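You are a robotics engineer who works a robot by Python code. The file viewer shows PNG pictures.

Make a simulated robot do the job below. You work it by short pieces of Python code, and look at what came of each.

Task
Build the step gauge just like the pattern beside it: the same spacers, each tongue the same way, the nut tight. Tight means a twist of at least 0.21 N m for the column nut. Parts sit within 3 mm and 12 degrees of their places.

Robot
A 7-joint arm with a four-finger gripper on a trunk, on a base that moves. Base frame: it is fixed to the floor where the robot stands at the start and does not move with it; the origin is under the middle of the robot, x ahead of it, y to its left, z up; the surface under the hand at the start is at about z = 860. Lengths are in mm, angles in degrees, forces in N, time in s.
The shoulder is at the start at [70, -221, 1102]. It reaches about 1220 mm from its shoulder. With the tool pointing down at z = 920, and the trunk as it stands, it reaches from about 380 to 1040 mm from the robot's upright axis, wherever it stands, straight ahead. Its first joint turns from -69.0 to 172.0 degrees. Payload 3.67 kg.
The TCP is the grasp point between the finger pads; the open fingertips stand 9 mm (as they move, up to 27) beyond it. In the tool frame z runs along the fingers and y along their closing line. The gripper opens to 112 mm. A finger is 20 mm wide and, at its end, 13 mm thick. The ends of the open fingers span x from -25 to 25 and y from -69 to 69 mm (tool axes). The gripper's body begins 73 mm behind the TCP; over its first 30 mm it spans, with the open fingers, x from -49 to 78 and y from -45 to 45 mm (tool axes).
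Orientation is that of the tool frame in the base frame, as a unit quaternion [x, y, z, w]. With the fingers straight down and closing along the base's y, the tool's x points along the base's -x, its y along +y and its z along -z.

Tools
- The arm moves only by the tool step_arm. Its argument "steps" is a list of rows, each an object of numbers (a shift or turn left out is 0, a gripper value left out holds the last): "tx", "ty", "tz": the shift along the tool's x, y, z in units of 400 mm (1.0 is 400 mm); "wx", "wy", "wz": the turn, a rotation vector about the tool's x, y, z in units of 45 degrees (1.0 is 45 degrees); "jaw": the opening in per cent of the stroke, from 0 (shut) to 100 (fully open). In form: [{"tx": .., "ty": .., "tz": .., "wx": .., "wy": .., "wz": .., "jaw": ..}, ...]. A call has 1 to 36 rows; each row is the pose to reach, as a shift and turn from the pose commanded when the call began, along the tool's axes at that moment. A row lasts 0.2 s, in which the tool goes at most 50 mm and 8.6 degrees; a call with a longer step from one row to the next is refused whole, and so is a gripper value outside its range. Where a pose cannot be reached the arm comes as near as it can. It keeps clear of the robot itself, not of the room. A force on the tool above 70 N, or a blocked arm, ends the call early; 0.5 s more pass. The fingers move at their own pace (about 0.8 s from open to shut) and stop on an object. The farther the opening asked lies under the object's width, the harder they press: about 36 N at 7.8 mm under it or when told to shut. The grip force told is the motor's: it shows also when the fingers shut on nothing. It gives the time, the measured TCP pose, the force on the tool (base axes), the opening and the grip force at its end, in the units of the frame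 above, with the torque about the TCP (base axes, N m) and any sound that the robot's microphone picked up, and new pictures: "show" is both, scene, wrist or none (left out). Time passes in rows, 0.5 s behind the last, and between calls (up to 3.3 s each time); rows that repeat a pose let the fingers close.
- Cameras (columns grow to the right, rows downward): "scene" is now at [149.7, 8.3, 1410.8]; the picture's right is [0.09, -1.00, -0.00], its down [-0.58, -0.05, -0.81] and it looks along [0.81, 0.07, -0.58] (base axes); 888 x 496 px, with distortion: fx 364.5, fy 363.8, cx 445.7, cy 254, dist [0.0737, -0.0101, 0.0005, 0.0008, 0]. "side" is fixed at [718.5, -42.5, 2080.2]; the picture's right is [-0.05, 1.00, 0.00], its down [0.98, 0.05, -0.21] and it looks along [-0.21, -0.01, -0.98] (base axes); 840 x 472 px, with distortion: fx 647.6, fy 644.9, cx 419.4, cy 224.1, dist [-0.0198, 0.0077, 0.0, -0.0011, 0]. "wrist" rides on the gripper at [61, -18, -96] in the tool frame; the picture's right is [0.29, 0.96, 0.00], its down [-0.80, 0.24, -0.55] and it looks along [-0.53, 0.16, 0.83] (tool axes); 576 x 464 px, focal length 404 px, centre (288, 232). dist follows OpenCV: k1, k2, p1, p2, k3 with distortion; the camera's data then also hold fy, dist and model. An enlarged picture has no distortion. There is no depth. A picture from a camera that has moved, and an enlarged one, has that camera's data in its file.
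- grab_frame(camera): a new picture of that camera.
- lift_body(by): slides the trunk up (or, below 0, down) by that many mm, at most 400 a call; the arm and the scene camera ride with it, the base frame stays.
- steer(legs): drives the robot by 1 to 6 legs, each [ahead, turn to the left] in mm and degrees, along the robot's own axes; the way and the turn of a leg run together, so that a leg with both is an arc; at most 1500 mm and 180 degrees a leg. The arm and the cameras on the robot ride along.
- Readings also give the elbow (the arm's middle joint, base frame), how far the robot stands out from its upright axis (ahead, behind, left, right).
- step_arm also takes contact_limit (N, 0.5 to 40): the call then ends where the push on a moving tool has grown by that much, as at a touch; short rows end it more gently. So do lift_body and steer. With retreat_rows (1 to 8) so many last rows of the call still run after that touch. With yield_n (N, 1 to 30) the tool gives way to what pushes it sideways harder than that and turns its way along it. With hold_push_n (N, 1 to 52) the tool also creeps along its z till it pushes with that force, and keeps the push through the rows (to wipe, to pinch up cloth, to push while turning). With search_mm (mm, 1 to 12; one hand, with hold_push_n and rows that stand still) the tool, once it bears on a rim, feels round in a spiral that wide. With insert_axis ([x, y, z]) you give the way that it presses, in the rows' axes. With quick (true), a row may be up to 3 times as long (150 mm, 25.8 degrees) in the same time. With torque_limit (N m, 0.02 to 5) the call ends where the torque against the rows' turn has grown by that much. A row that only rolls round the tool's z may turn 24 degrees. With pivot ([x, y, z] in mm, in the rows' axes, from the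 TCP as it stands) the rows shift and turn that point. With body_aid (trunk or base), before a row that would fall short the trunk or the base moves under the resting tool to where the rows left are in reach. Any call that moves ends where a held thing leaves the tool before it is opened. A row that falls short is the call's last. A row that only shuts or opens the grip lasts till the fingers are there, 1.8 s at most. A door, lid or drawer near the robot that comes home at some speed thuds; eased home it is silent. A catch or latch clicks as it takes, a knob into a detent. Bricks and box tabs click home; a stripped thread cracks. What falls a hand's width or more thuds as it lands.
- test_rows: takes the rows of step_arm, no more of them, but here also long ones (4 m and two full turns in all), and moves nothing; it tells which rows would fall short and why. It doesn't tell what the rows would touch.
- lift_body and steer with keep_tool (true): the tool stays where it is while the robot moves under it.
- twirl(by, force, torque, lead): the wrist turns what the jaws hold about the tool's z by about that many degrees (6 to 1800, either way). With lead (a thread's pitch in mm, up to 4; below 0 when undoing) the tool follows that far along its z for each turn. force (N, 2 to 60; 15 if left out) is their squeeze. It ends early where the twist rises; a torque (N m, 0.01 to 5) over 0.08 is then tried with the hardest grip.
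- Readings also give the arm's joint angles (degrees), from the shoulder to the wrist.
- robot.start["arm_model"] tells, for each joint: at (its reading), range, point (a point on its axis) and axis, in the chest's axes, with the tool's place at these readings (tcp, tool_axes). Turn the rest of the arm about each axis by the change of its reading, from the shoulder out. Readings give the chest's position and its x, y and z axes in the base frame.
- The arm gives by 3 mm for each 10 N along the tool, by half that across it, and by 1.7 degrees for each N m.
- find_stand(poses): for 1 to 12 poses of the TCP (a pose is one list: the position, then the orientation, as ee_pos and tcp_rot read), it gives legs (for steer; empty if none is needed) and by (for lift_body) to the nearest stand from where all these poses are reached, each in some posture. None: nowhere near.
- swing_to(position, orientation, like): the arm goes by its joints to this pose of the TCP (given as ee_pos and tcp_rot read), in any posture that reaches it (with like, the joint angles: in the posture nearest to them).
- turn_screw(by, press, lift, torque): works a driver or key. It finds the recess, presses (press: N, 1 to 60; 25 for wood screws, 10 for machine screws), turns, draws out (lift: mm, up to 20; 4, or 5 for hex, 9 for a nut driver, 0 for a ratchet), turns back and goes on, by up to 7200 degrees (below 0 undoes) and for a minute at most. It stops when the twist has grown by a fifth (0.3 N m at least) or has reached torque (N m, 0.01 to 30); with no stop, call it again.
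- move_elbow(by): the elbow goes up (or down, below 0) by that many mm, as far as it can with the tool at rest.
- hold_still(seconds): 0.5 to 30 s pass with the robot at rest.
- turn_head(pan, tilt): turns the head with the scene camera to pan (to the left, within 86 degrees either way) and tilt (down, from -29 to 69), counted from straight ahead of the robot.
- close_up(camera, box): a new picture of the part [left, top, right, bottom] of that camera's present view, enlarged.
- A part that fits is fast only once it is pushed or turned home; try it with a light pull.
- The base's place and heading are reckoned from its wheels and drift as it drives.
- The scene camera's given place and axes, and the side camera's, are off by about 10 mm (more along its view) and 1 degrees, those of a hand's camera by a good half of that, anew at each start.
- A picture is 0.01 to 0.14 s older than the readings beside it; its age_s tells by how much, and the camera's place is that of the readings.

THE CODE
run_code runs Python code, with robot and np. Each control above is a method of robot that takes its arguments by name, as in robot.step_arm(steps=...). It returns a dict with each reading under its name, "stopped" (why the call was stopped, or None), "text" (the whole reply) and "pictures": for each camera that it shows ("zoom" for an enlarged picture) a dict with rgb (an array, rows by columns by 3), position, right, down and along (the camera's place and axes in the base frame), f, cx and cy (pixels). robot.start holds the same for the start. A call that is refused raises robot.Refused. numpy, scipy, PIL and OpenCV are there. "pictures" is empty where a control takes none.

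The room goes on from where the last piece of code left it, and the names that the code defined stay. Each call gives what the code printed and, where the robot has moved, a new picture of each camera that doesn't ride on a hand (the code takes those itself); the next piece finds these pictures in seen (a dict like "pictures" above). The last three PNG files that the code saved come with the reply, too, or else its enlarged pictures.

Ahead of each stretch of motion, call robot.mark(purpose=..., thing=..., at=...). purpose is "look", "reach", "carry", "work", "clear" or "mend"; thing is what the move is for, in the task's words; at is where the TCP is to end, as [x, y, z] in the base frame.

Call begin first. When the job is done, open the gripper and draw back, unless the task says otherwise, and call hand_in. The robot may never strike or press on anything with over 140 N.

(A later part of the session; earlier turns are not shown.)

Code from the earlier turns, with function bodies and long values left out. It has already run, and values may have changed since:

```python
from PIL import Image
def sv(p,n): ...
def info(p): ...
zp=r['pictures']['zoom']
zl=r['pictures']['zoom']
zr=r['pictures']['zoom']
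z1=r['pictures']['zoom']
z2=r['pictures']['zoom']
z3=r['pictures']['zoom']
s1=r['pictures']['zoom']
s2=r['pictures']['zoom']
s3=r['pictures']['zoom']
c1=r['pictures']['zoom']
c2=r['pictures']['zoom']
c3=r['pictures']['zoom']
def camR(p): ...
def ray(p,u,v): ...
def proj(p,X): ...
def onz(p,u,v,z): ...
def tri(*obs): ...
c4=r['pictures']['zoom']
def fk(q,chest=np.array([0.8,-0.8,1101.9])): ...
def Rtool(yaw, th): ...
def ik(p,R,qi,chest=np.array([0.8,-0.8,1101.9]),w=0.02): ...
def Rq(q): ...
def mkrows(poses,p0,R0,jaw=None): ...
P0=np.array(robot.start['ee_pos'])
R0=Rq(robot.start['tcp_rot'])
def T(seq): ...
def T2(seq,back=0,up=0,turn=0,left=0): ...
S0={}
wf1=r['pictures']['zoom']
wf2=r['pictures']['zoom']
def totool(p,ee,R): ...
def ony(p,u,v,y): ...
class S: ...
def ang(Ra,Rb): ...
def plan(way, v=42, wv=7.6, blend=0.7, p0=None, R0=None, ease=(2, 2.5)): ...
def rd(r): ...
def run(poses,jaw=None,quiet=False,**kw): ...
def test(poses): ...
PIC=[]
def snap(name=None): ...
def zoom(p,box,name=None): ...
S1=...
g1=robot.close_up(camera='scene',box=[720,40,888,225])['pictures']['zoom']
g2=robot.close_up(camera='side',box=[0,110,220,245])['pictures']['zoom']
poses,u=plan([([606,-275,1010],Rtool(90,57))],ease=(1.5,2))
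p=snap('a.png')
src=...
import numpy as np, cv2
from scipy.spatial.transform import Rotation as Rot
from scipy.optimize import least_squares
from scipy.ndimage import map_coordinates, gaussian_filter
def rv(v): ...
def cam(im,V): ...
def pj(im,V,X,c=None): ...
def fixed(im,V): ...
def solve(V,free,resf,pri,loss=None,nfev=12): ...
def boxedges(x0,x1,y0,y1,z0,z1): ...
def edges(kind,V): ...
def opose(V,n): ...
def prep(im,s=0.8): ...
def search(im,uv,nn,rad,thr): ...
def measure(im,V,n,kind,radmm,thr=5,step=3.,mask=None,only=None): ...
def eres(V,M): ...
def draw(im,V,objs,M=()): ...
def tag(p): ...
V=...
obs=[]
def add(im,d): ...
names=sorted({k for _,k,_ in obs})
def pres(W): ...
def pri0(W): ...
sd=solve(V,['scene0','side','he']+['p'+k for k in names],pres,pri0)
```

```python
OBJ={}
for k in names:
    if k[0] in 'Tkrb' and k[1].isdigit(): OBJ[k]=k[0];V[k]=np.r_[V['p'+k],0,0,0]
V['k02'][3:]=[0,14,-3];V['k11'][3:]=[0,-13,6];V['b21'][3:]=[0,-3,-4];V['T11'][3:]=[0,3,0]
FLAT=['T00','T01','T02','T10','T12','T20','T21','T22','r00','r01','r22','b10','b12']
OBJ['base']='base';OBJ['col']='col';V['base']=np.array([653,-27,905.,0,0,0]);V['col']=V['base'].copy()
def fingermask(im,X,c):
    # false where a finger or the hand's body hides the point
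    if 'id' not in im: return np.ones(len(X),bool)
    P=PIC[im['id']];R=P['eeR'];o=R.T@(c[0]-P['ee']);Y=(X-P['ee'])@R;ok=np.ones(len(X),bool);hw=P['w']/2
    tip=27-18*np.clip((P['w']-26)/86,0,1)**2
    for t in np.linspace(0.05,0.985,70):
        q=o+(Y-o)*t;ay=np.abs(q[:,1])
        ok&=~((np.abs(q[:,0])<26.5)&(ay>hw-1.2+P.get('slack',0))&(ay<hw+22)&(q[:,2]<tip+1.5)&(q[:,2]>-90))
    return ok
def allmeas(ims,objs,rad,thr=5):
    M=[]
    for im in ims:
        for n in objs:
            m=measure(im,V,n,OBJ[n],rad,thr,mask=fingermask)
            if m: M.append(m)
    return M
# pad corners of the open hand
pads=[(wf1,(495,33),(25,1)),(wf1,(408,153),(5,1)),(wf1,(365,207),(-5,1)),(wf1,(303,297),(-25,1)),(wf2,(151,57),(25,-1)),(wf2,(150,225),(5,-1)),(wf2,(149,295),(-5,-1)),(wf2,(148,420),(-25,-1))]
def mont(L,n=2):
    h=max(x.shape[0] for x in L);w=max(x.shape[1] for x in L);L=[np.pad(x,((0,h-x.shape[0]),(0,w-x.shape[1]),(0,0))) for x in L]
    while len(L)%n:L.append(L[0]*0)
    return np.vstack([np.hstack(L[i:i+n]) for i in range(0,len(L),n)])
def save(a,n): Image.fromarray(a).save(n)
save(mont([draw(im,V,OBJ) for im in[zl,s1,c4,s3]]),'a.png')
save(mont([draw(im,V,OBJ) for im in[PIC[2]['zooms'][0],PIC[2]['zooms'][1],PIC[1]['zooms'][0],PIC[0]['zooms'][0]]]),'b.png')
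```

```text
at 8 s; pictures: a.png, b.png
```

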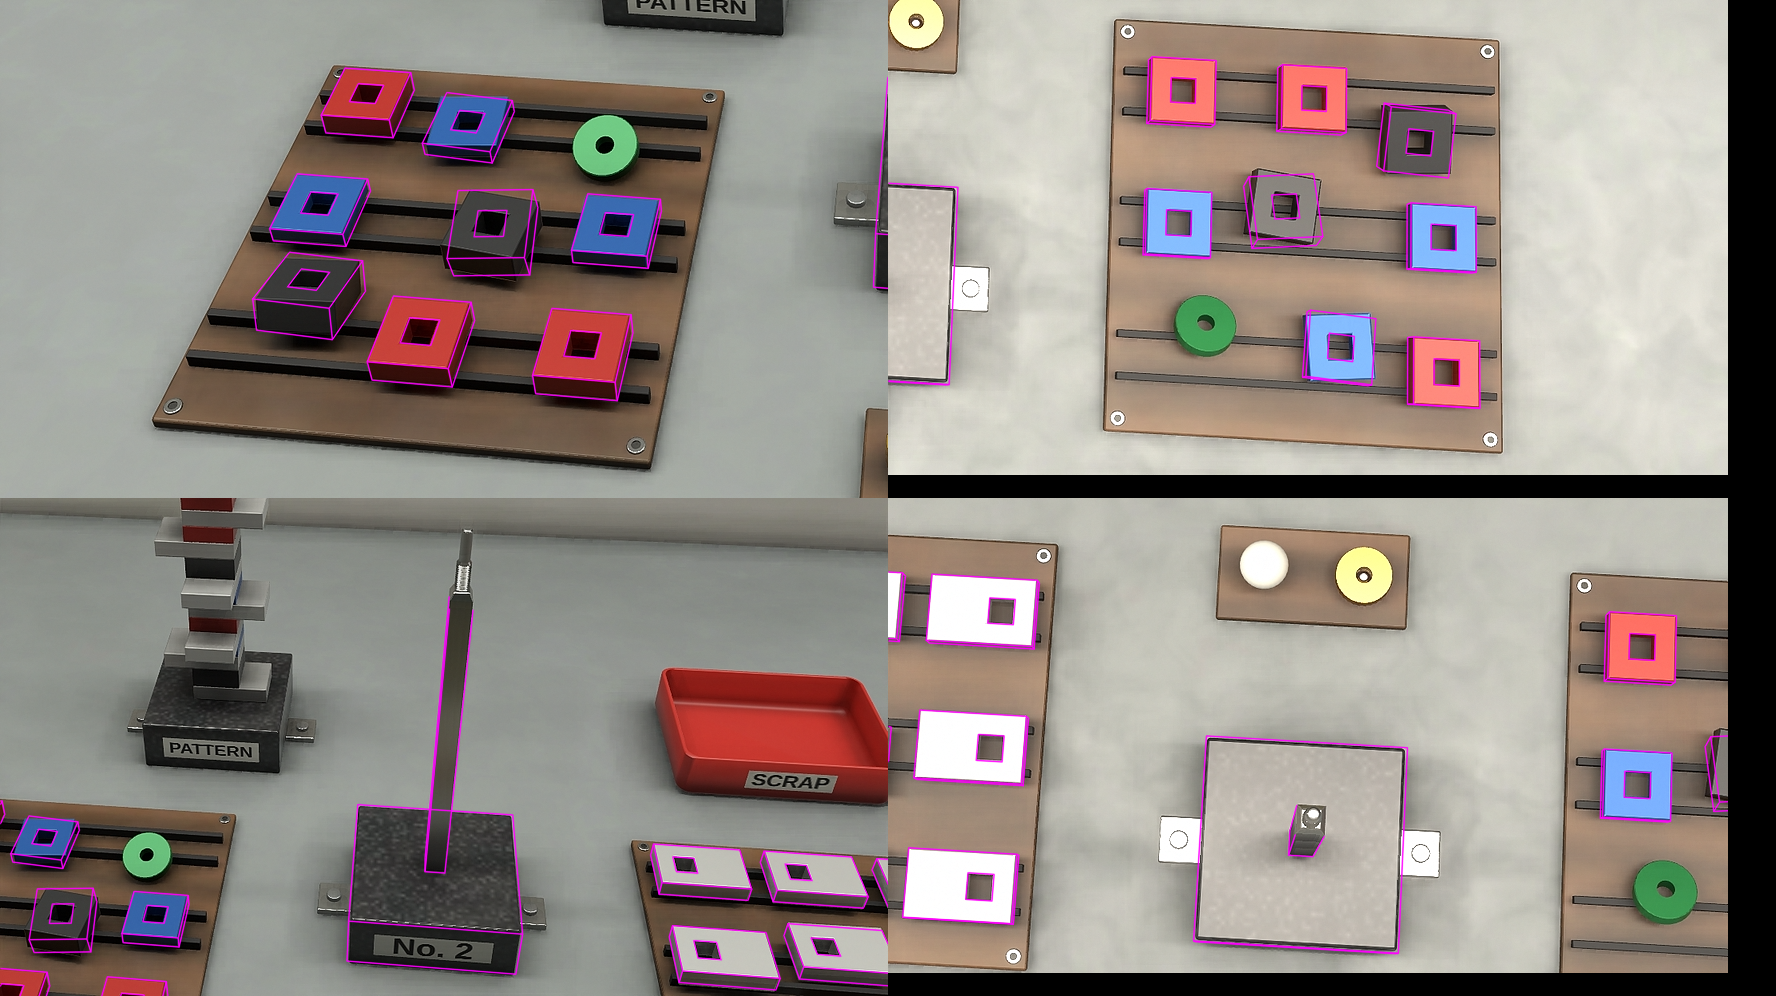

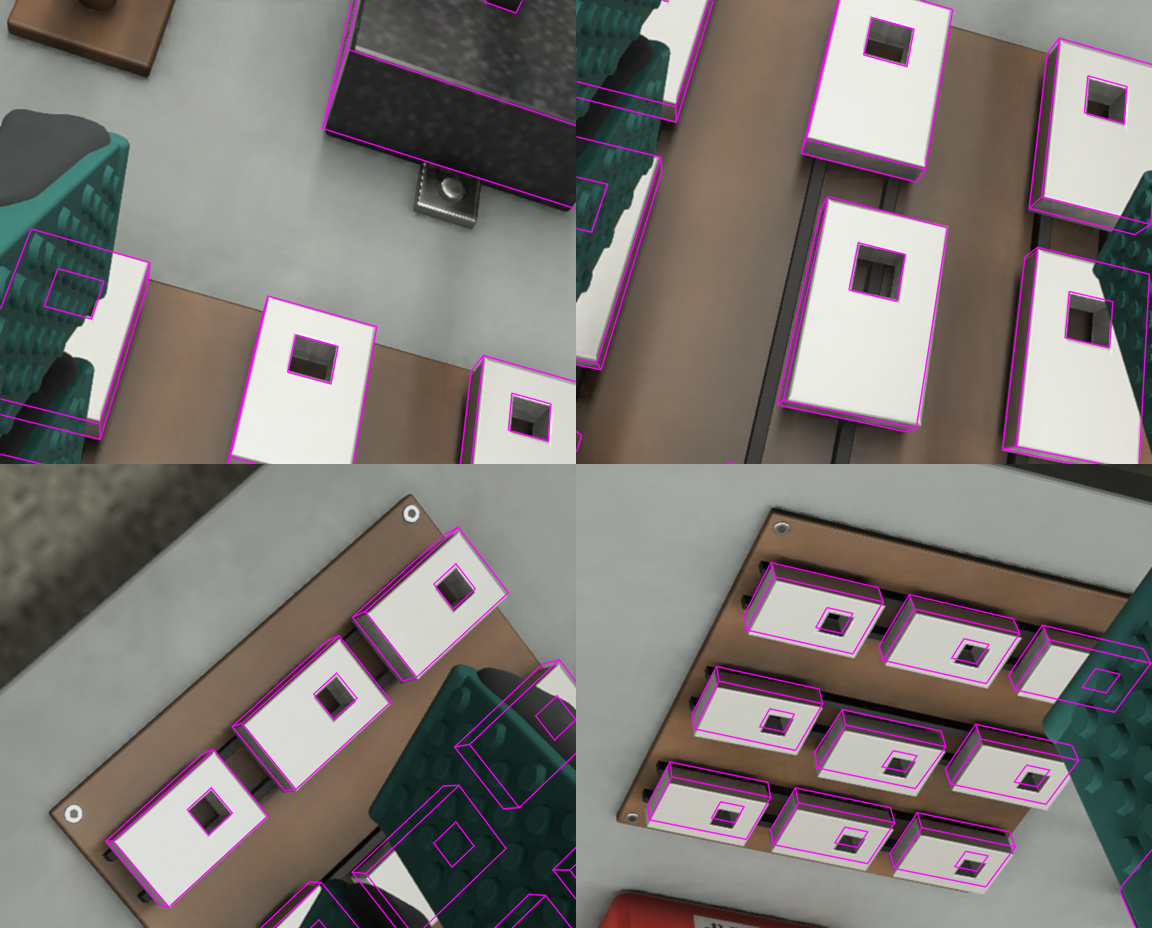

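```python
V['k02'][3:]=[0,14,3];V['k11'][3:]=[0,-13,-7];V['b21'][3:]=[0,0,5];V['T11'][3:]=[0,2,0]
obs=[o for o in obs if o[0] is not PIC[0] and not (o[1] in OBJ)]
obs=[o for o in obs if o[0] is not PIC[1]]
add(PIC[1]['zooms'][0],dict(Rnl=(411.5,49),Rnr=(73.5,349.5)));add(PIC[0]['zooms'][0],dict(Rnr=(205.5,64.5)))
pn=sorted({k for _,k,_ in obs})
def padres(W):
    out=[]
    for im,uv,(x,s) in pads:
        q=totool(im,P0,R0);q['corr']=['he'];q['position']=np.array([60.6,-17.8,-96.4])
        out.append((pj(q,W,[x,s*56,9.])[0]-uv)/8)
    return np.concatenate(out)
V['zr']=np.array([880.])
def pri(W):
    o=[W['scene0']/[10,10,15,1,1,1],W['side']/[10,10,15,1,1,1],(W['scene1']-W['scene0'])/[3,3,3,.3,.3,.3],W['he']/[5,5,10,.6,.6,.6]]
    o+=[W['pic%d'%x['id']]/[.6,.6,.6,.12,.12,.12] for x in PIC if 'pic%d'%x['id'] in W]
    for k in FLAT: o.append([(W[k][2]-W['th']['Tkrb'.index(OBJ[k])]-W['zr'][0])/0.05,W[k][3]/0.05,W[k][4]/0.05])
    o+=[W['base'][3:5]/0.05,(W['col']-W['base'])/[.1,.1,.1,.1,.1,.1],[(W['cdim'][1]-190)/1],(W['dim']-[34,37,13])/0.5,(W['th']-[10,16,12,8])/1,(W['bdim']-[100,100,35])/2]
    return np.concatenate(o)
IM0=[zl,zr,c4,s1,s2,s3]+[S0[k] for k in('blk1','blk2','grn','tmid','cbase')]
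WI=[PIC[0]['zooms'][0],PIC[1]['zooms'][0]]+PIC[2]['zooms']
V['scene1']=V['scene0'].copy()
import time;t0=time.time()
for rad in(3,1.5,0.8,0.6):
    M=allmeas(IM0+WI+[S1['L'],S1['R'],S1['C']],list(OBJ),rad)
    sd=solve(V,['scene0','scene1','side','he','dim','th','bdim','cdim','zr','pic0','pic1','pic2']+list(OBJ)+['p'+k for k in pn],lambda W:eres(W,M),lambda W:np.r_[pri(W),pres(W),padres(W)],loss=1.0,nfev=3)
    e=eres(V,M);print(rad,len(e),np.median(np.abs(e)),time.time()-t0)
for k in['scene0','scene1','side','he','dim','th','bdim','cdim','zr','pic0','pic1','pic2']:print(k,V[k],sd[k])
for k in OBJ: print(k,V[k])
for k in pn: print(k,V['p'+k])
print(padres(V)*8)
```

```text
3 9889 0.5880948527254396 15.821392297744751
1.5 10299 0.4517672994879212 31.411309957504272
0.8 10260 0.4334513794874762 47.01092553138733
0.6 10260 0.43402022986343514 63.42087984085083
scene0 [-29.58 -10.71  10.21   0.27   1.67   1.49] [1.01 0.7  0.84 0.02 0.03 0.03]
scene1 [-41.22 -10.58  10.56   0.21   1.57   1.44] [1.09 0.72 1.04 0.02 0.03 0.02]
side [-22.89  50.53 -19.96   1.88   1.28   2.42] [1.03 0.98 1.67 0.04 0.03 0.04]
he [ 0.3   0.3  11.72 -0.39 -0.2   2.5 ] [0.39 0.37 0.67 0.08 0.08 0.08]
dim [34.26 37.33 12.9 ] [0.05 0.06 0.03]
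th [12.13 15.82 12.38  8.27] [0.03 0.05 0.04 0.04]
bdim [ 99.65 100.15  38.96] [0.18 0.16 0.09]
cdim [ 11.93 190.  ] [0.12 1.  ]
zr [871.26] [0.88]
pic0 [ 5.72 -1.33 -1.04  0.33 -0.42  0.06] [0.52 0.52 0.55 0.08 0.08 0.07]
pic1 [-0.98 -0.32 -0.89  0.08  0.07  0.19] [0.48 0.51 0.45 0.09 0.08 0.07]
pic2 [ 2.16  3.89  0.22 -0.61  1.05  0.18] [0.51 0.49 0.5  0.08 0.08 0.07]
T00 [ 555.29 -178.99  883.4    -0.01   -0.03   -2.78]
T01 [ 551.88 -249.58  883.37    0.01   -0.03   -2.82]
T02 [ 548.51 -320.14  883.25    0.04   -0.04   -2.79]
T10 [ 626.07 -182.45  883.46   -0.06   -0.06   -2.91]
T11 [ 632.17 -253.5   883.41   -0.1    -0.56   -2.04]
T12 [ 618.32 -324.38  883.29    0.05   -0.06   -0.88]
T20 [ 696.78 -185.95  883.44   -0.02   -0.05   -2.85]
T21 [ 693.24 -256.54  883.42   -0.     -0.04   -2.84]
T22 [ 689.77 -327.14  883.35    0.03   -0.05   -2.79]
b10 [642.43 150.31 879.57   0.01  -0.08  -2.71]
b12 [649.49 291.63 879.51   0.02  -0.05  -2.65]
b21 [707.74 233.91 879.36   0.44  -0.51   1.95]
k02 [599.19 279.23 885.81   0.95  18.97   1.07]
k11 [633.82 205.66 887.61  -0.15  -0.    -9.8 ]
r00 [571.54 153.8  883.69   0.    -0.02  -2.64]
r01 [575.13 224.34 883.64   0.01  -0.01  -2.62]
r22 [720.21 288.18 883.64   0.02  -0.    -2.65]
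base [674.26 -22.99 898.38  -0.01  -0.05  -2.79]
col [674.34 -22.97 898.57   0.09  -0.03  -2.78]
G [695.46 163.42 877.34]
Lfr [744.66 116.68 865.33]
Lnl [546.18 325.03 865.96]
Lnr [536.32 127.14 866.16]
Rnl [ 522.47 -158.96  865.51]
Rnr [ 513.33 -356.75  864.99]
ball [531.77 -42.51 893.41]
nut [534.22   9.94 878.63]
pball [ 862.42  127.52 1152.77]
top [ 683.04  -24.84 1131.54]
[-42.53 -30.18 -32.39 -26.98 -22.77 -27.47 -19.47 -23.39 -22.04  18.7  -14.31  13.27 -10.46  12.07  -4.57   5.48]
at 8 s; pictures: none, as the robot has not moved
```

```python
def pri(W):
    o=[W['scene0']/[10,10,15,1,1,1],W['side']/[10,10,15,1,1,1],(W['scene1']-W['scene0'])/[8,8,8,.6,.6,.6],W['he']/[5,5,10,.6,.6,.6]]
    o+=[W['pic%d'%x['id']]/np.array([.6,.6,.6,.12,.12,.12])/(8 if x['id']==0 else 1) for x in PIC if 'pic%d'%x['id'] in W]
    for k in FLAT: o.append([(W[k][2]-W['th']['Tkrb'.index(OBJ[k])]-W['zr'][0])/0.05,W[k][3]/0.05,W[k][4]/0.05])
    o+=[W['base'][3:5]/0.05,(W['col']-W['base'])/[.1,.1,.1,.1,.1,.1],[(W['cdim'][1]-190)/1],(W['dim']-[34,37,13])/0.5,(W['th']-[12,16,12,8])/1,(W['bdim']-[100,100,40])/2]
    return np.concatenate(o)
FREE=lambda:['scene0','scene1','side','he','dim','th','bdim','cdim','zr']+['pic%d'%x['id'] for x in PIC]+list(OBJ)+['p'+k for k in pn]
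for rad in(1.5,0.7):
    M=allmeas(IM0+WI+[S1['L'],S1['R'],S1['C']],list(OBJ),rad)
    for m in M:m['sig']*=4
    sd=solve(V,FREE(),lambda W:eres(W,M),lambda W:np.r_[pri(W),pres(W),padres(W)*2],loss=0.25,nfev=5)
    e=eres(V,M);print(rad,len(e),np.median(np.abs(e))*4)
for k in['scene0','scene1','side','he','dim','th','bdim','cdim','zr','pic0','pic1','pic2']:print(k,V[k],sd[k])
for k in OBJ: print(k,V[k])
for k in pn: print(k,V['p'+k])
print(padres(V)*8)
save(mont([draw(im,V,OBJ) for im in[S0['blk1'],S0['blk2'],S0['grn'],S0['tmid']]]),'a.png')
```

```text
1.5 10267 0.46030910755576526
0.7 10329 0.45311181755205876
scene0 [-25.03  -1.18   4.51   0.19   0.74   0.61] [1.94 1.26 1.82 0.07 0.1  0.07]
scene1 [-31.25  -1.66   5.77   0.16   0.66   0.6 ] [2.29 1.4  2.45 0.06 0.1  0.07]
side [ 0.45 29.57 -6.88  1.37  0.26  1.12] [1.81 2.95 3.54 0.14 0.06 0.11]
he [-4.06 -1.01 15.38 -0.27  0.5   1.  ] [0.42 0.35 0.34 0.15 0.16 0.12]
dim [33.98 37.17 12.8 ] [0.13 0.14 0.08]
th [12.05 15.69 12.27  8.15] [0.09 0.18 0.16 0.14]
bdim [99.01 99.38 38.63] [0.47 0.39 0.32]
cdim [ 11.6 190. ] [0.52 1.  ]
zr [870.78] [1.2]
pic0 [11.35 -0.45 -3.88  0.18 -0.92  0.31] [2.26 2.07 2.35 0.21 0.23 0.13]
pic1 [ 0.02 -0.96  0.27  0.23 -0.05  0.1 ] [0.56 0.55 0.56 0.1  0.1  0.09]
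pic2 [ 0.65  0.88 -0.41 -0.26  0.13  0.28] [0.56 0.55 0.56 0.1  0.1  0.09]
T00 [ 546.87 -175.78  882.84    0.     -0.     -1.4 ]
T01 [ 545.24 -246.06  882.82    0.     -0.     -1.35]
T02 [ 543.56 -316.3   882.81    0.     -0.     -1.39]
T10 [ 617.2  -177.73  882.83   -0.     -0.     -1.49]
T11 [ 625.01 -248.2   882.8    -0.19   -0.6    -0.67]
T12 [ 612.95 -318.93  882.82    0.     -0.      0.48]
T20 [ 687.47 -179.54  882.84   -0.     -0.     -1.51]
T21 [ 685.7  -249.81  882.84   -0.     -0.     -1.51]
T22 [ 683.95 -320.11  882.83    0.     -0.     -1.47]
b10 [625.32 152.78 878.92  -0.    -0.    -1.41]
b12 [628.74 292.75 878.92   0.    -0.    -1.32]
b21 [687.83 236.93 878.72   0.15  -0.41   3.17]
k02 [579.37 279.49 885.07   0.57  19.1    2.3 ]
k11 [615.34 207.39 886.97  -0.34   0.08  -8.47]
r00 [554.96 154.68 883.05  -0.    -0.    -1.35]
r01 [556.78 224.59 883.05  -0.     0.    -1.35]
r22 [698.75 290.85 883.05   0.     0.    -1.39]
base [661.01 -18.21 897.8   -0.    -0.    -1.4 ]
col [661.01 -18.21 897.81  -0.    -0.    -1.4 ]
G [677.41 167.07 876.79]
Lfr [727.44 121.97 864.72]
Lnl [525.79 323.15 865.32]
Lnr [520.92 127.33 865.38]
Rnl [ 513.81 -156.72  865.14]
Rnr [ 509.6  -353.69  864.46]
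ball [520.28 -40.77 892.79]
nut [521.58  11.26 877.91]
pball [ 841.32  137.92 1150.93]
top [ 667.35  -18.46 1130.47]
[-2.26 -9.61 -1.4  -6.05  4.28 -6.52  0.79 -2.58 -2.73  3.97 -1.83  6.1  -0.88  7.67  0.05  5.25]
at 8 s; pictures: a.png
```

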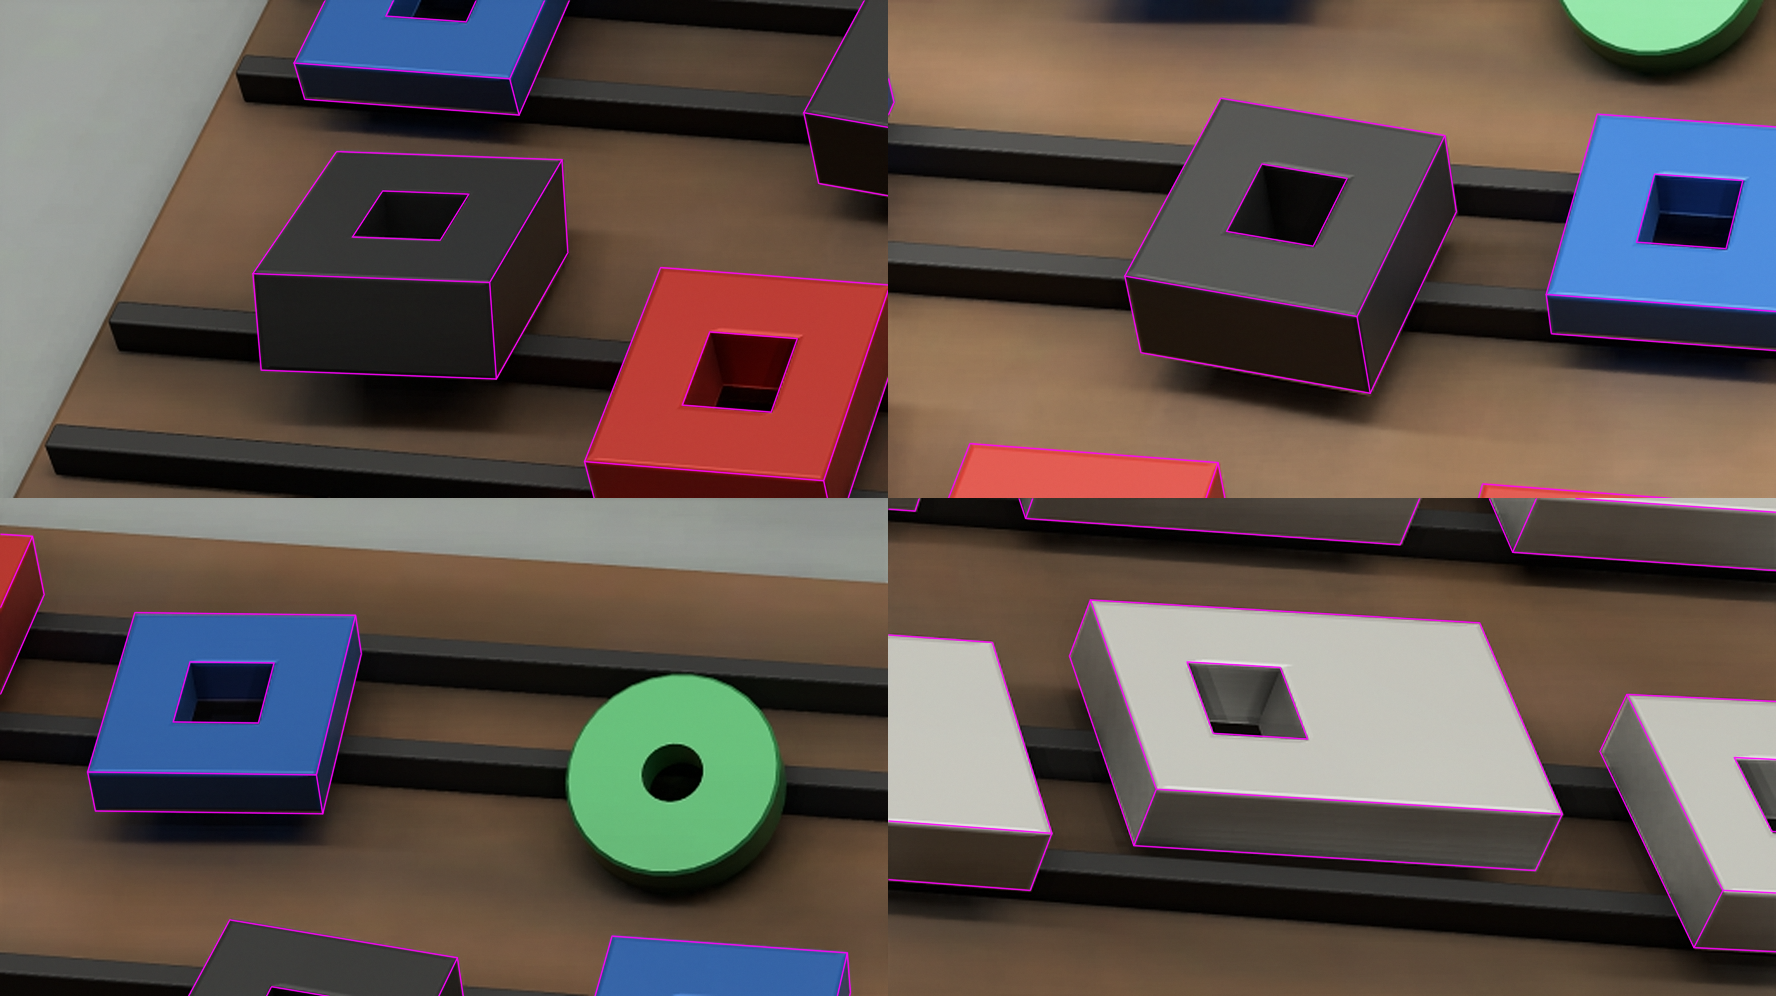

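```python
def applyG(W):
    g=W['G'];W=dict(W);Rg=rv([0,0,g[3]]);c=V['base'][:3].copy()
    for k in OBJ:
        W[k]=np.r_[Rg@(W[k][:3]-c)+c+g[:3],np.degrees(cv2.Rodrigues(Rg@rv(W[k][3:]))[0][:,0])]
    for k in pn: W['p'+k]=Rg@(W['p'+k]-c)+c+g[:3]
    W['zr']=W['zr']+g[2];W['G']=np.zeros(4);return W
def priG(W):
    o=[W['scene0']/[12,12,15,1.2,1.2,1.2],W['side']/[12,12,15,1.2,1.2,1.2],(W['scene1']-W['scene0'])/[8,8,8,.6,.6,.6],W['he']/[5,5,10,.6,.6,.6]]
    o+=[W['pic%d'%x['id']]/np.array([.6,.6,.6,.12,.12,.12])/(8 if x['id']==0 else 1) for x in PIC if 'pic%d'%x['id'] in W]
    return np.concatenate(o)
V['G']=np.zeros(4)
Ms=[dict(m) for m in M]
for wp in(0.01,2):
    sd=solve(V,['G','scene0','scene1','side','he','pic0','pic1','pic2'],lambda W:eres(applyG(W),Ms),lambda W:np.r_[priG(W),padres(W)*wp],loss=0.25,nfev=30)
    for k in sd:print(k,V[k],sd[k])
    print(padres(V)*8,np.sum(priG(V)**2))
```

```text
G [ 5.25  1.14  2.93 -0.3 ] [3.27 2.16 4.94 0.13]
scene0 [-28.32  -6.55   7.46   0.22   0.98   0.78] [2.36 2.83 5.33 0.04 0.11 0.08]
scene1 [-35.64  -7.37   8.87   0.17   0.89   0.77] [2.69 2.87 5.34 0.04 0.11 0.08]
side [ -7.03  40.5  -11.18   1.68   0.68   1.38] [3.13 4.71 4.36 0.15 0.11 0.13]
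he [ 1.97 -1.82 13.16 -0.38  0.35  1.56] [2.26 2.04 5.45 0.13 0.16 0.16]
pic0 [ 9.04  4.05 -2.    0.23 -0.98 -0.01] [2.88 2.95 1.85 0.18 0.23 0.13]
pic1 [-0.44 -0.52 -0.16  0.16 -0.1  -0.04] [0.58 0.58 0.54 0.11 0.11 0.1 ]
pic2 [ 0.37  0.41  0.24 -0.17  0.12  0.11] [0.58 0.59 0.54 0.1  0.11 0.09]
[-57.05  -6.61 -48.53  -5.23 -39.6   -6.53 -37.49  -3.91 -47.67  24.06 -40.17  20.44 -36.43  19.82 -30.72  14.  ] 47.74233383583818
G [ 0.02 -0.03  0.05 -0.04] [0.89 0.62 0.66 0.11]
scene0 [-25.59  -0.86   4.51   0.22   0.79   0.63] [1.05 0.97 0.88 0.04 0.09 0.06]
scene1 [-31.88  -1.81   5.84   0.15   0.7    0.63] [1.46 1.03 0.92 0.04 0.1  0.07]
side [-16.91  44.44  -7.43   2.08   1.06   1.08] [2.42 3.18 0.82 0.15 0.11 0.11]
he [-4.04 -0.97 15.37 -0.25  0.48  1.02] [0.39 0.32 0.34 0.13 0.15 0.12]
pic0 [11.81 -0.8  -3.94  0.16 -0.93  0.31] [2.21 1.77 1.76 0.18 0.22 0.12]
pic1 [ 0.02 -0.95  0.3   0.24 -0.04  0.08] [0.53 0.55 0.53 0.1  0.1  0.1 ]
pic2 [ 0.59  0.84 -0.47 -0.27  0.13  0.3 ] [0.55 0.55 0.52 0.1  0.1  0.09]
[-2.28 -9.89 -1.33 -6.26  4.39 -6.7   0.96 -2.69 -2.75  4.2  -1.78  6.29 -0.8   7.84  0.18  5.43] 64.50983049071495
at 8 s; pictures: none, as the robot has not moved
```

```python
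V.update(applyG(V))
TIP=26.5
def grasp_pose(pp,Rp,T,yaw,th,fwd=3.0,dz=1.5):
    # pp,Rp: top centre of the hole and the part's axes; the low pad corner goes fwd ahead of the hole, dz over the underside
    Rt=Rtool(yaw,th);f=np.array([np.cos(np.radians(yaw)),np.sin(np.radians(yaw)),0])
    R=Rp@Rt;corner=pp+Rp@(f*fwd+[0,0,-T+dz])
    return corner-R@np.array([-25,0,TIP]),R
gp,gR=grasp_pose(*opose(V,'T10'),12,90,57);print(gp)
poses,u=plan([(gp+[0,-18,38],gR)],ease=(1.5,2))
run(poses,jaw=list(np.linspace(70,48,len(poses))))
p=snap('a.png');tag(p)
for b in ([140,40,440,280],[140,200,440,440]): zoom(p,b)
tag(p);V['pic3']=np.zeros(6)
save(mont([draw(im,V,OBJ) for im in p['zooms']]),'b.png')
```

```text
[ 616.95 -183.33  907.78]
t=8.8 ee=[ 617.7 -201.7  945.6] F=[-0.2  0.   0.7] M=[ 0.01  0.02 -0.01] w=48.4 gf=0.1 q=[124  -4 -23  82  76 -87  41] stop=None | ee-cmd [ 0.75 -0.37 -0.18] 0.07 deg {"joints allow a turn about the tool's z of": [130.0, -280.0]}
at 9 s; pictures: scene, side, a.png, b.png
```

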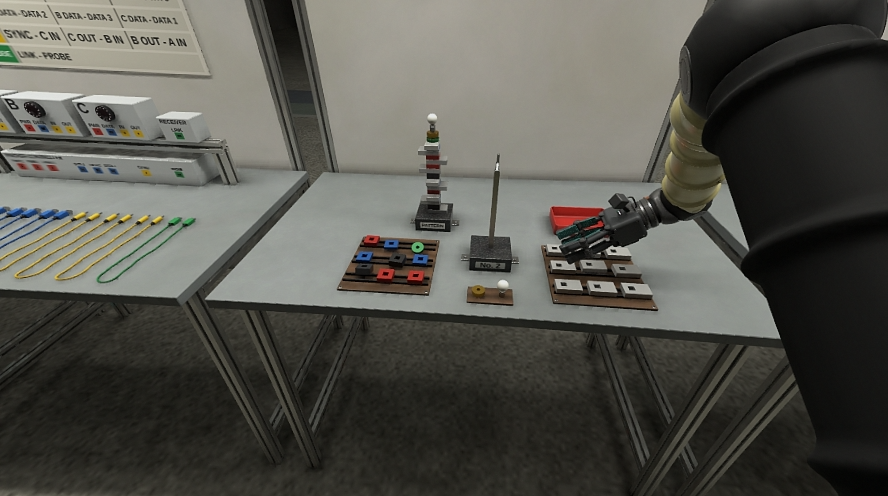

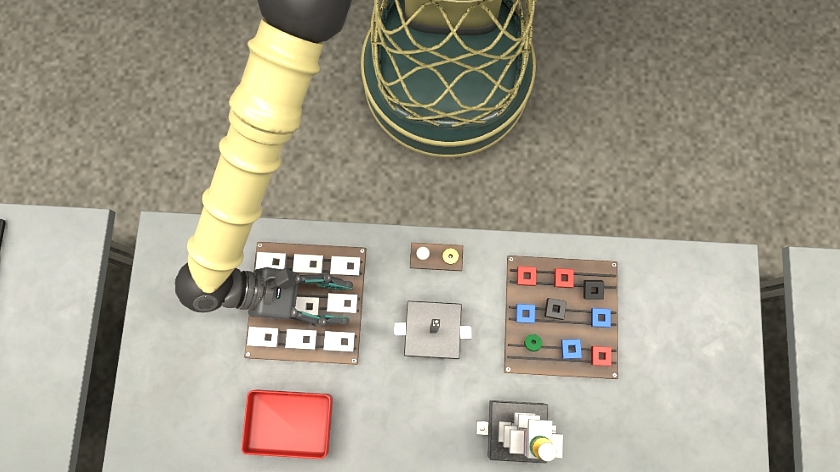

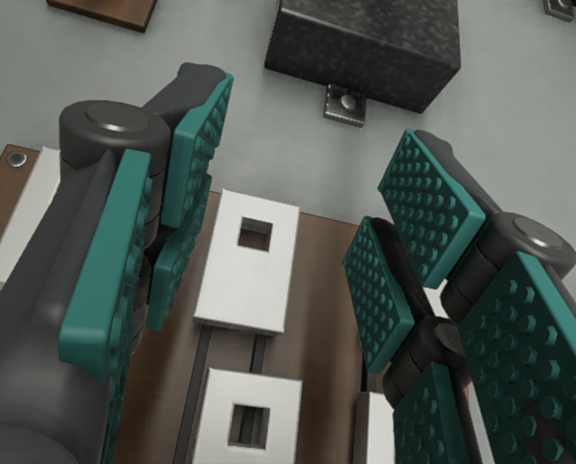

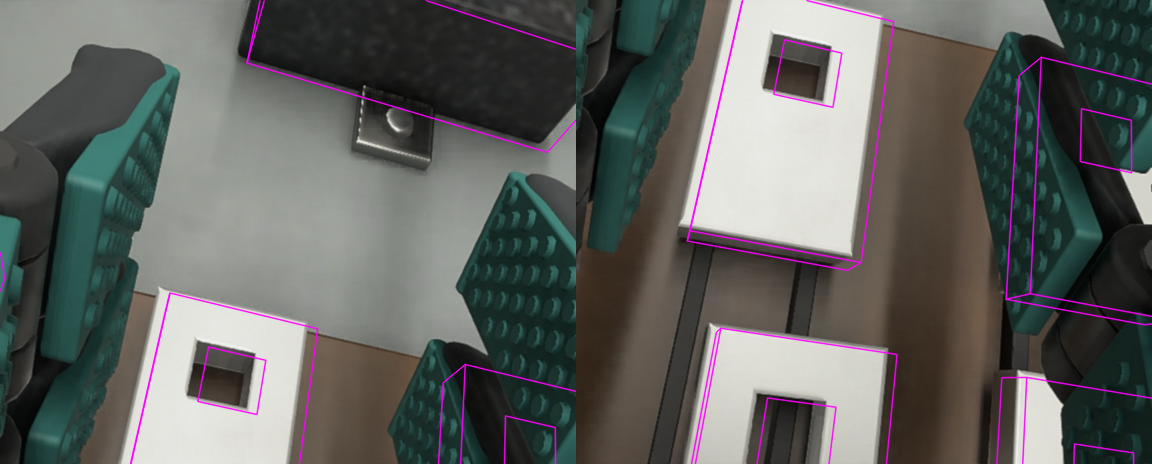

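```python
def pnp(p,objs,rads=(4,2,0.8,0.5),pr=None):
    k='pic%d'%p['id'];V.setdefault(k,np.zeros(6))
    for rad in rads:
        Mp=allmeas(p['zooms'],objs,rad)
        sd=solve(V,[k],lambda W:eres(W,Mp),lambda W:W[k]/(np.array([10,10,10,2,2,2.]) if pr is None else pr),loss=1.0,nfev=6)
    e=eres(V,Mp);return Mp,sd[k],np.median(np.abs(e)),len(e)
PICM={}
for x in PIC:
    zs=x['zooms']
    if x['id']==1: x['zooms']=zs[:1]
    PICM[x['id']],s,e,n=pnp(x,list(OBJ),rads=(4,2,.8,.5) if x['id']==3 else (.6,));x['zooms']=zs
    o,R=cam(x,V)
    print(x['id'],V['pic%d'%x['id']],s,e,n)
    for nm,(pp,RR) in dict(ee=(x['ee'],x['eeR']),cmd=(x['cmd'],x['cmdR'])).items():
        Rc=R@RR;print('    ',nm,RR.T@(o-pp),np.degrees(Rot.from_matrix(Rc).as_rotvec()), '| given',RR.T@(x['position']-pp),np.degrees(Rot.from_matrix(camR(x)@RR).as_rotvec()))
zoom(p,[330,110,510,260],'a.png');zoom(p,[310,200,490,385],'b.png');zoom(p,[110,50,290,340],'c.png');tag(p)
```

```text
0 [14.8  -1.22 -4.74  0.12 -1.17  0.28] [0.43 0.41 0.45 0.04 0.03 0.02] 0.5562198528136644 665
     ee [ 59.25  -7.09 -87.79] [ 28.86  21.93 -72.49] | given [ 60.06 -18.22 -97.82] [ 28.84  21.53 -71.05]
     cmd [ 59.25  -7.09 -87.79] [ 28.86  21.93 -72.49] | given [ 60.06 -18.22 -97.82] [ 28.84  21.53 -71.05]
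1 [ 1.37 -4.   -1.05 -0.12 -0.26  0.28] [0.89 0.8  0.53 0.11 0.13 0.03] 0.24258422706918156 303
     ee [ 55.19 -18.75 -81.91] [ 29.52  21.26 -72.12] | given [ 59.6  -17.2  -96.56] [ 28.76  21.48 -70.97]
     cmd [ 57.25 -18.77 -82.07] [ 29.71  21.05 -72.07] | given [ 61.65 -17.29 -96.74] [ 28.95  21.27 -70.93]
2 [ 1.37  0.66 -0.63 -0.3  -0.03  0.41] [0.19 0.12 0.05 0.02 0.04 0.02] 0.29469784061999255 790
     ee [ 52.54 -17.27 -84.35] [ 29.98  21.05 -72.16] | given [ 60.92 -17.02 -96.78] [ 28.88  21.39 -70.98]
     cmd [ 53.51 -17.03 -83.74] [ 30.11  21.15 -71.94] | given [ 61.93 -16.8  -96.14] [ 29.01  21.49 -70.77]
3 [ 2.43  0.36  0.56 -0.33 -0.07  0.41] [0.36 0.27 0.14 0.08 0.11 0.06] 0.5472607048342413 168
     ee [ 53.4  -16.77 -82.18] [ 30.08  21.11 -72.22] | given [ 61.88 -17.65 -95.74] [ 28.98  21.4  -71.04]
     cmd [ 52.98 -16.01 -82.42] [ 30.02  21.08 -72.19] | given [ 61.45 -16.89 -95.99] [ 28.93  21.37 -71.  ]
at 9 s; pictures: a.png, b.png, c.png
```

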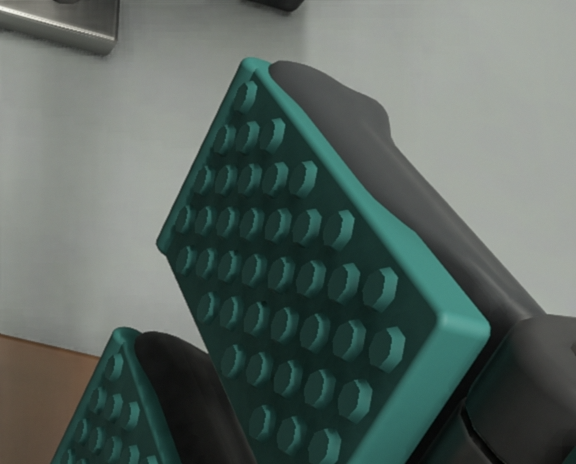

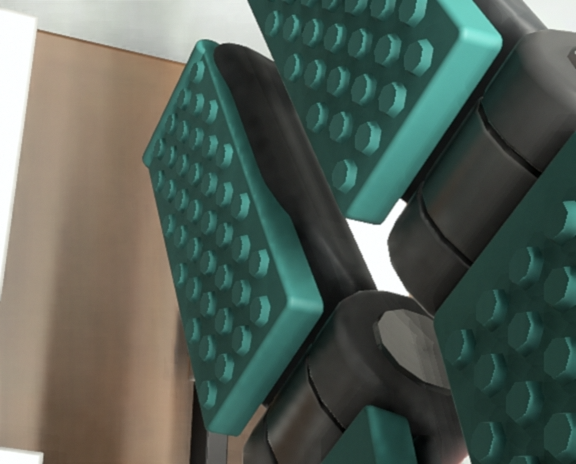

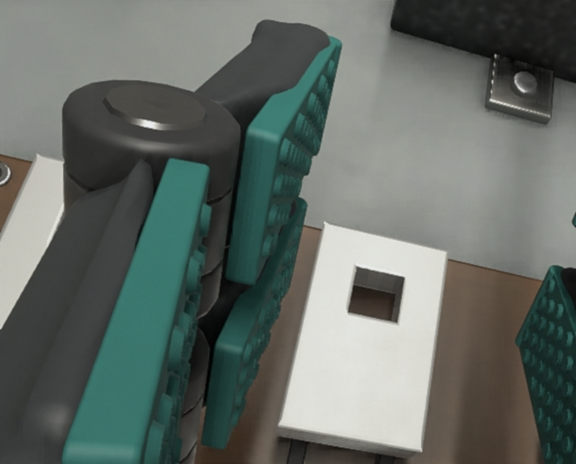

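```python
def toolcam(z,pos,rvec):
    R=rv(rvec);return dict(position=np.array(pos,float),right=R[0],down=R[1],along=R[2],f=z['f'],cx=z['cx'],cy=z['cy'],rgb=z['rgb'])
za,zb,zc=PIC[3]['zooms'][2:5]
PC=[(za,(247,62),25,1,0),(za,(159,243),5,1,0),(za,(445,320),25,1,1),(zb,(345,215),5,1,1),(zb,(202,42),-5,1,0),(zb,(145,160),-25,1,0),(zb,(297,308),-5,1,1),(zb,(212,430),-25,1,1),
(zc,(339,41),25,-1,0),(zc,(276,137),25,-1,1),(zc,(256,282),5,-1,1),(zc,(305,201),-5,-1,0),(zc,(240,350),-5,-1,1),(zc,(225,445),-25,-1,1)]
def fres(x):
    pos,rvec=x[:3],x[3:6];tip,L,off,ins,t0=x[6:11];o=[]
    for z,uv,xx,s,h in PC:
        xe=xx+ins*(-np.sign(xx) if abs(xx)==25 else np.sign(xx))
        o.append((proj(toolcam(z,pos,rvec),[xe,s*(24.1+off),tip-h*L])[0]-uv)/4)
    for z,uv,(xx,s) in pads:
        xe=xx+ins*(-np.sign(xx) if abs(xx)==25 else np.sign(xx))
        o.append((proj(toolcam(z,pos,rvec),[xe,s*(56+off),t0])[0]-uv)/4)
    return np.r_[np.concatenate(o),(t0-8.7)/.3,(off-.5)/.5,(ins-.3)/.3,(rvec-[29.5,21.2,-71.6])/.7]
s=least_squares(fres,[53,-17,-83,30,21,-72,26,40,.5,.3,9]);print(s.x,np.sqrt(np.diag(np.linalg.inv(s.jac.T@s.jac))));print(s.fun*4)
```

```text
[ 51.69 -18.58 -87.24  28.35  20.67 -71.28  26.78  47.23   1.99   0.24   8.7 ] [0.51 0.49 0.68 0.3  0.27 0.15 0.72 0.65 0.21 0.12 0.3 ]
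[ 0.11  1.75  3.82  0.36 -4.67 -3.99 -0.86  3.71  2.24 -1.31  5.47 -4.74 -5.44 -5.09 -3.54  5.97 -2.91  1.43  9.18  1.87  1.69  5.04 -2.17 -1.55  5.64  2.02
  1.89  8.09 -4.01  0.83  1.14 -1.7   5.74 -0.59  4.64 -0.04 -1.23  2.49 -2.93 -4.72 -3.17 -1.25 -4.15 -8.13  0.   11.93 -0.77 -6.59 -3.03  1.84]
at 9 s; pictures: none, as the robot has not moved
```

```python
def ext(camera,box,objs=None,rads=(4,1.5,.7)):
    z=robot.close_up(camera=camera,box=[float(b) for b in box])['pictures']['zoom'];z['corr']=['scene2' if camera=='scene' else 'side'];return z
V['scene2']=V['scene1'].copy()
e0=ext('scene',[335,225,665,315]);e1=ext('scene',[455,145,535,310]);e2=ext('scene',[335,228,448,300]);e3=ext('scene',[535,215,645,305]);e4=ext('side',[270,255,380,345])
for rad in(4,2,.8):
    Mp=allmeas([e1,e2],list(OBJ),rad)+allmeas([e3],['T00','T01','T02'],rad)
    solve(V,['scene2'],lambda W:eres(W,Mp),lambda W:(W['scene2']-W['scene1'])/[10,10,10,1,1,1],loss=1.0)
print(V['scene2'],V['scene1'],np.median(np.abs(eres(V,Mp))))
def drawpads(I,im,p,R,w,tip=26.5,col=(255,255,0),L=46):
    for s in(1,-1):
        for xa,xb in((5,25),(-25,-5)):
            X=np.array([[xa,s*w/2,tip],[xb,s*w/2,tip],[xb,s*w/2,tip-L],[xa,s*w/2,tip-L]])@R.T+p
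            cv2.polylines(I,[(pj(im,V,X)*16).astype(np.int32)],True,col,1,cv2.LINE_AA,4)
    return I
def toolfrom(x,pos,rvec):
    o,R=cam(x,V);Rt=R.T@rv(rvec);return o-Rt@np.array(pos),Rt
pa,Ra=toolfrom(PIC[3],s.x[:3],s.x[3:6]);print(pa,S.p,pa+Ra@[-25,0,26.8],S.p+S.R@[-25,0,26.5])
e5=ext('scene',[548,222,618,272])
L=[]
for im in(e5,e4):
    I=draw(im,V,{k:OBJ[k] for k in('T00','T10','T20')});drawpads(I,im,pa,Ra,52,26.8,(255,0,0));drawpads(I,im,S.p,S.R,50);L.append(I)
save(L[0],'a.png');save(L[1],'b.png');sv(e5,'c.png')
```

```text
[-32.27  -1.62   5.6    0.16   0.72   0.63] [-31.88  -1.81   5.84   0.15   0.7    0.63] 0.4109058143829493
[ 620.7  -198.96  943.37] [ 616.95 -201.33  945.78] [ 621.12 -190.8   907.65] [ 617.18 -192.73  910.38]
at 9 s; pictures: a.png, b.png, c.png
```

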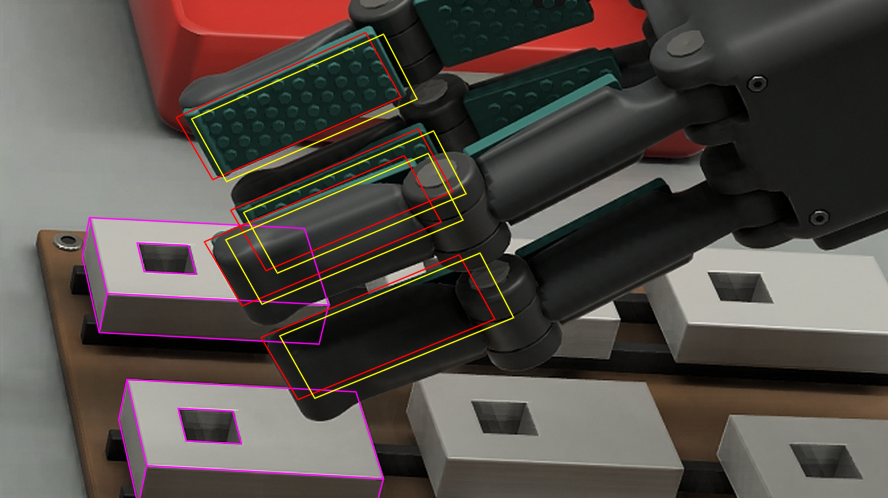

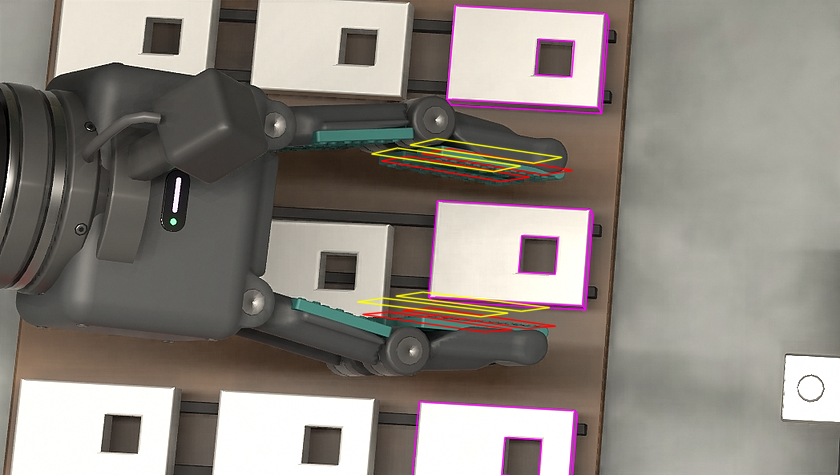

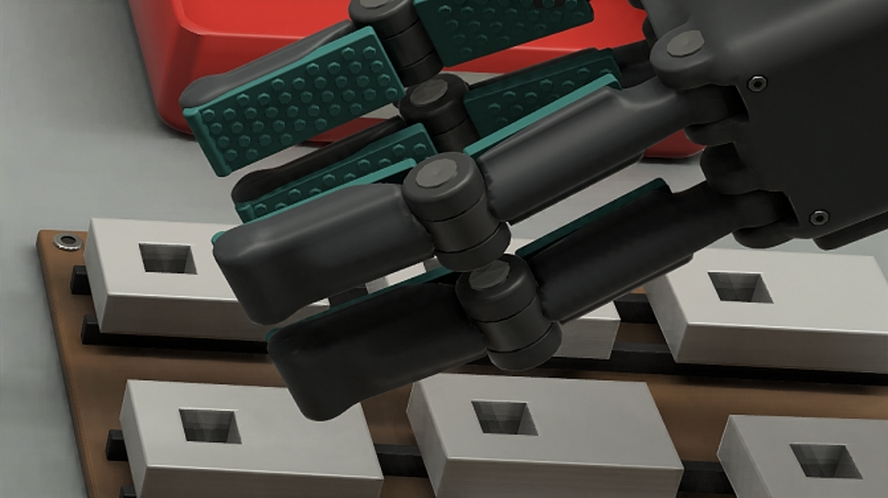

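```python
HEp=np.array([52.3,-19.0,-83.8]);HEr=np.array([30.0,21.1,-72.1])
pa,Ra=toolfrom(PIC[3],HEp,HEr);off=pa-S.p;print(off,np.degrees(Rot.from_matrix(Ra@S.R.T).as_rotvec()))
# shift the scene into the frame of the commands
V['G']=np.r_[-off,0];V.update(applyG(V))
for g,im in(('scene0',zl),('scene1',S1['L']),('scene2',e1),('side',s1)): V[g][:3]-=camR(im)@off
GP,GR=grasp_pose(*opose(V,'T10'),12,90,57,fwd=3,dz=2);print(GP)
poses,u=plan([(GP+[0,-3,12],GR),(GP,GR)],v=16,ease=(1.5,2))
r=run(poses+[poses[-1]],jaw=[48]*len(poses)+[24])
p=snap('a.png')
e5=ext('scene',[545,228,615,278]);sv(e5,'b.png')
```

```text
[ 3.04  1.44 -0.18] [ 0.01  0.04 -0.08]
[ 613.91 -184.77  908.46]
t=10.6 ee=[ 614.1 -186.   910.2] F=[ 0.1 -0.5  0.4] M=[0.05 0.01 0.02] w=34.0 gf=35.8 q=[121  -4 -22  82  77 -85  38] stop=None | ee-cmd [ 0.19 -1.23  1.74] 0.07 deg {"joints allow a turn about the tool's z of": [130.0, -280.0]}
at 11 s; pictures: scene, side, a.png, b.png
```

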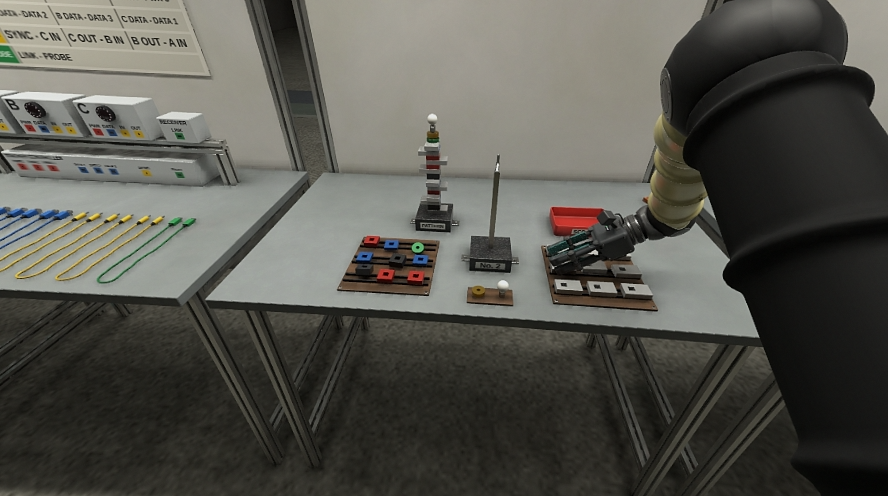

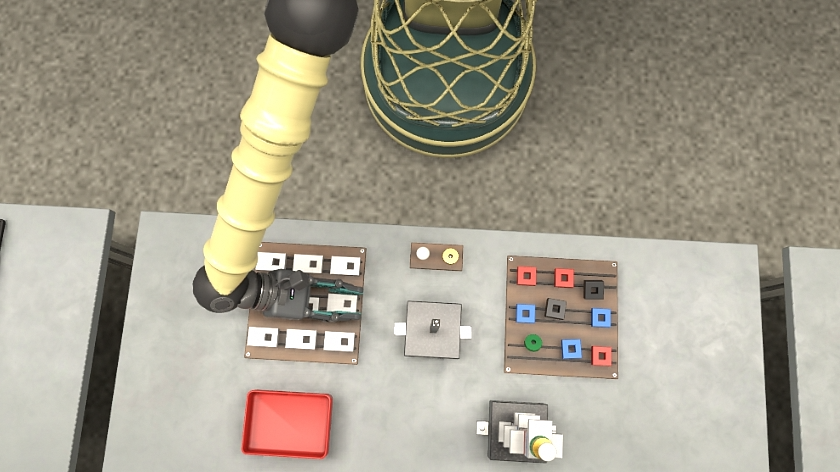

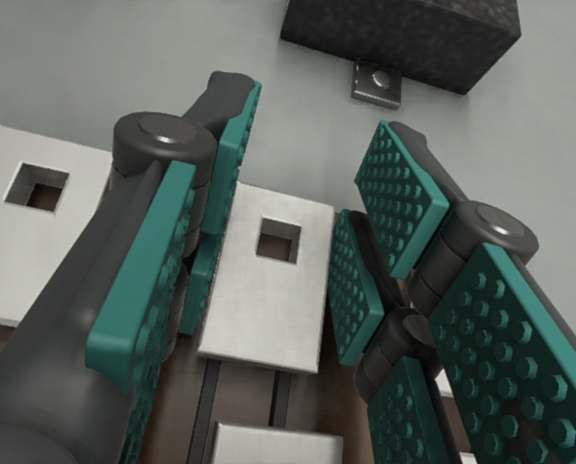

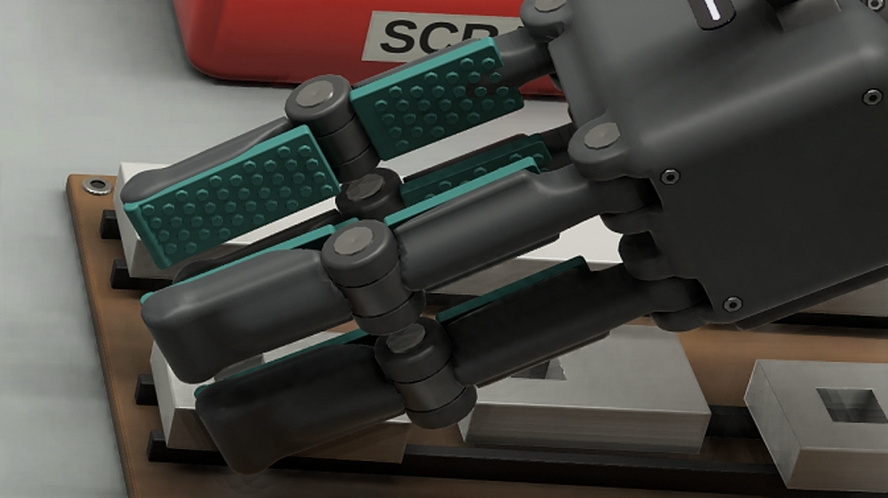

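```python
zoom(p,[170,160,420,390]);tag(p)
print(V['ptop'],V['col'])
e6=ext('side',[410,305,460,345]);e7=ext('scene',[470,148,525,265])
L=[]
for im in(c4,e6,e7):
    I=draw(im,V,{'col':'col','base':'base'});u=pj(im,V,V['col'][:3]+[0,0,232])[0];cv2.circle(I,(int(u[0]),int(u[1])),3,(0,255,255),1);L.append(I)
save(mont(L),'a.png')
```

```text
[ 664.33  -19.94 1130.7 ] [658.   -19.68 898.05  -0.    -0.    -1.45]
at 11 s; pictures: a.png
```

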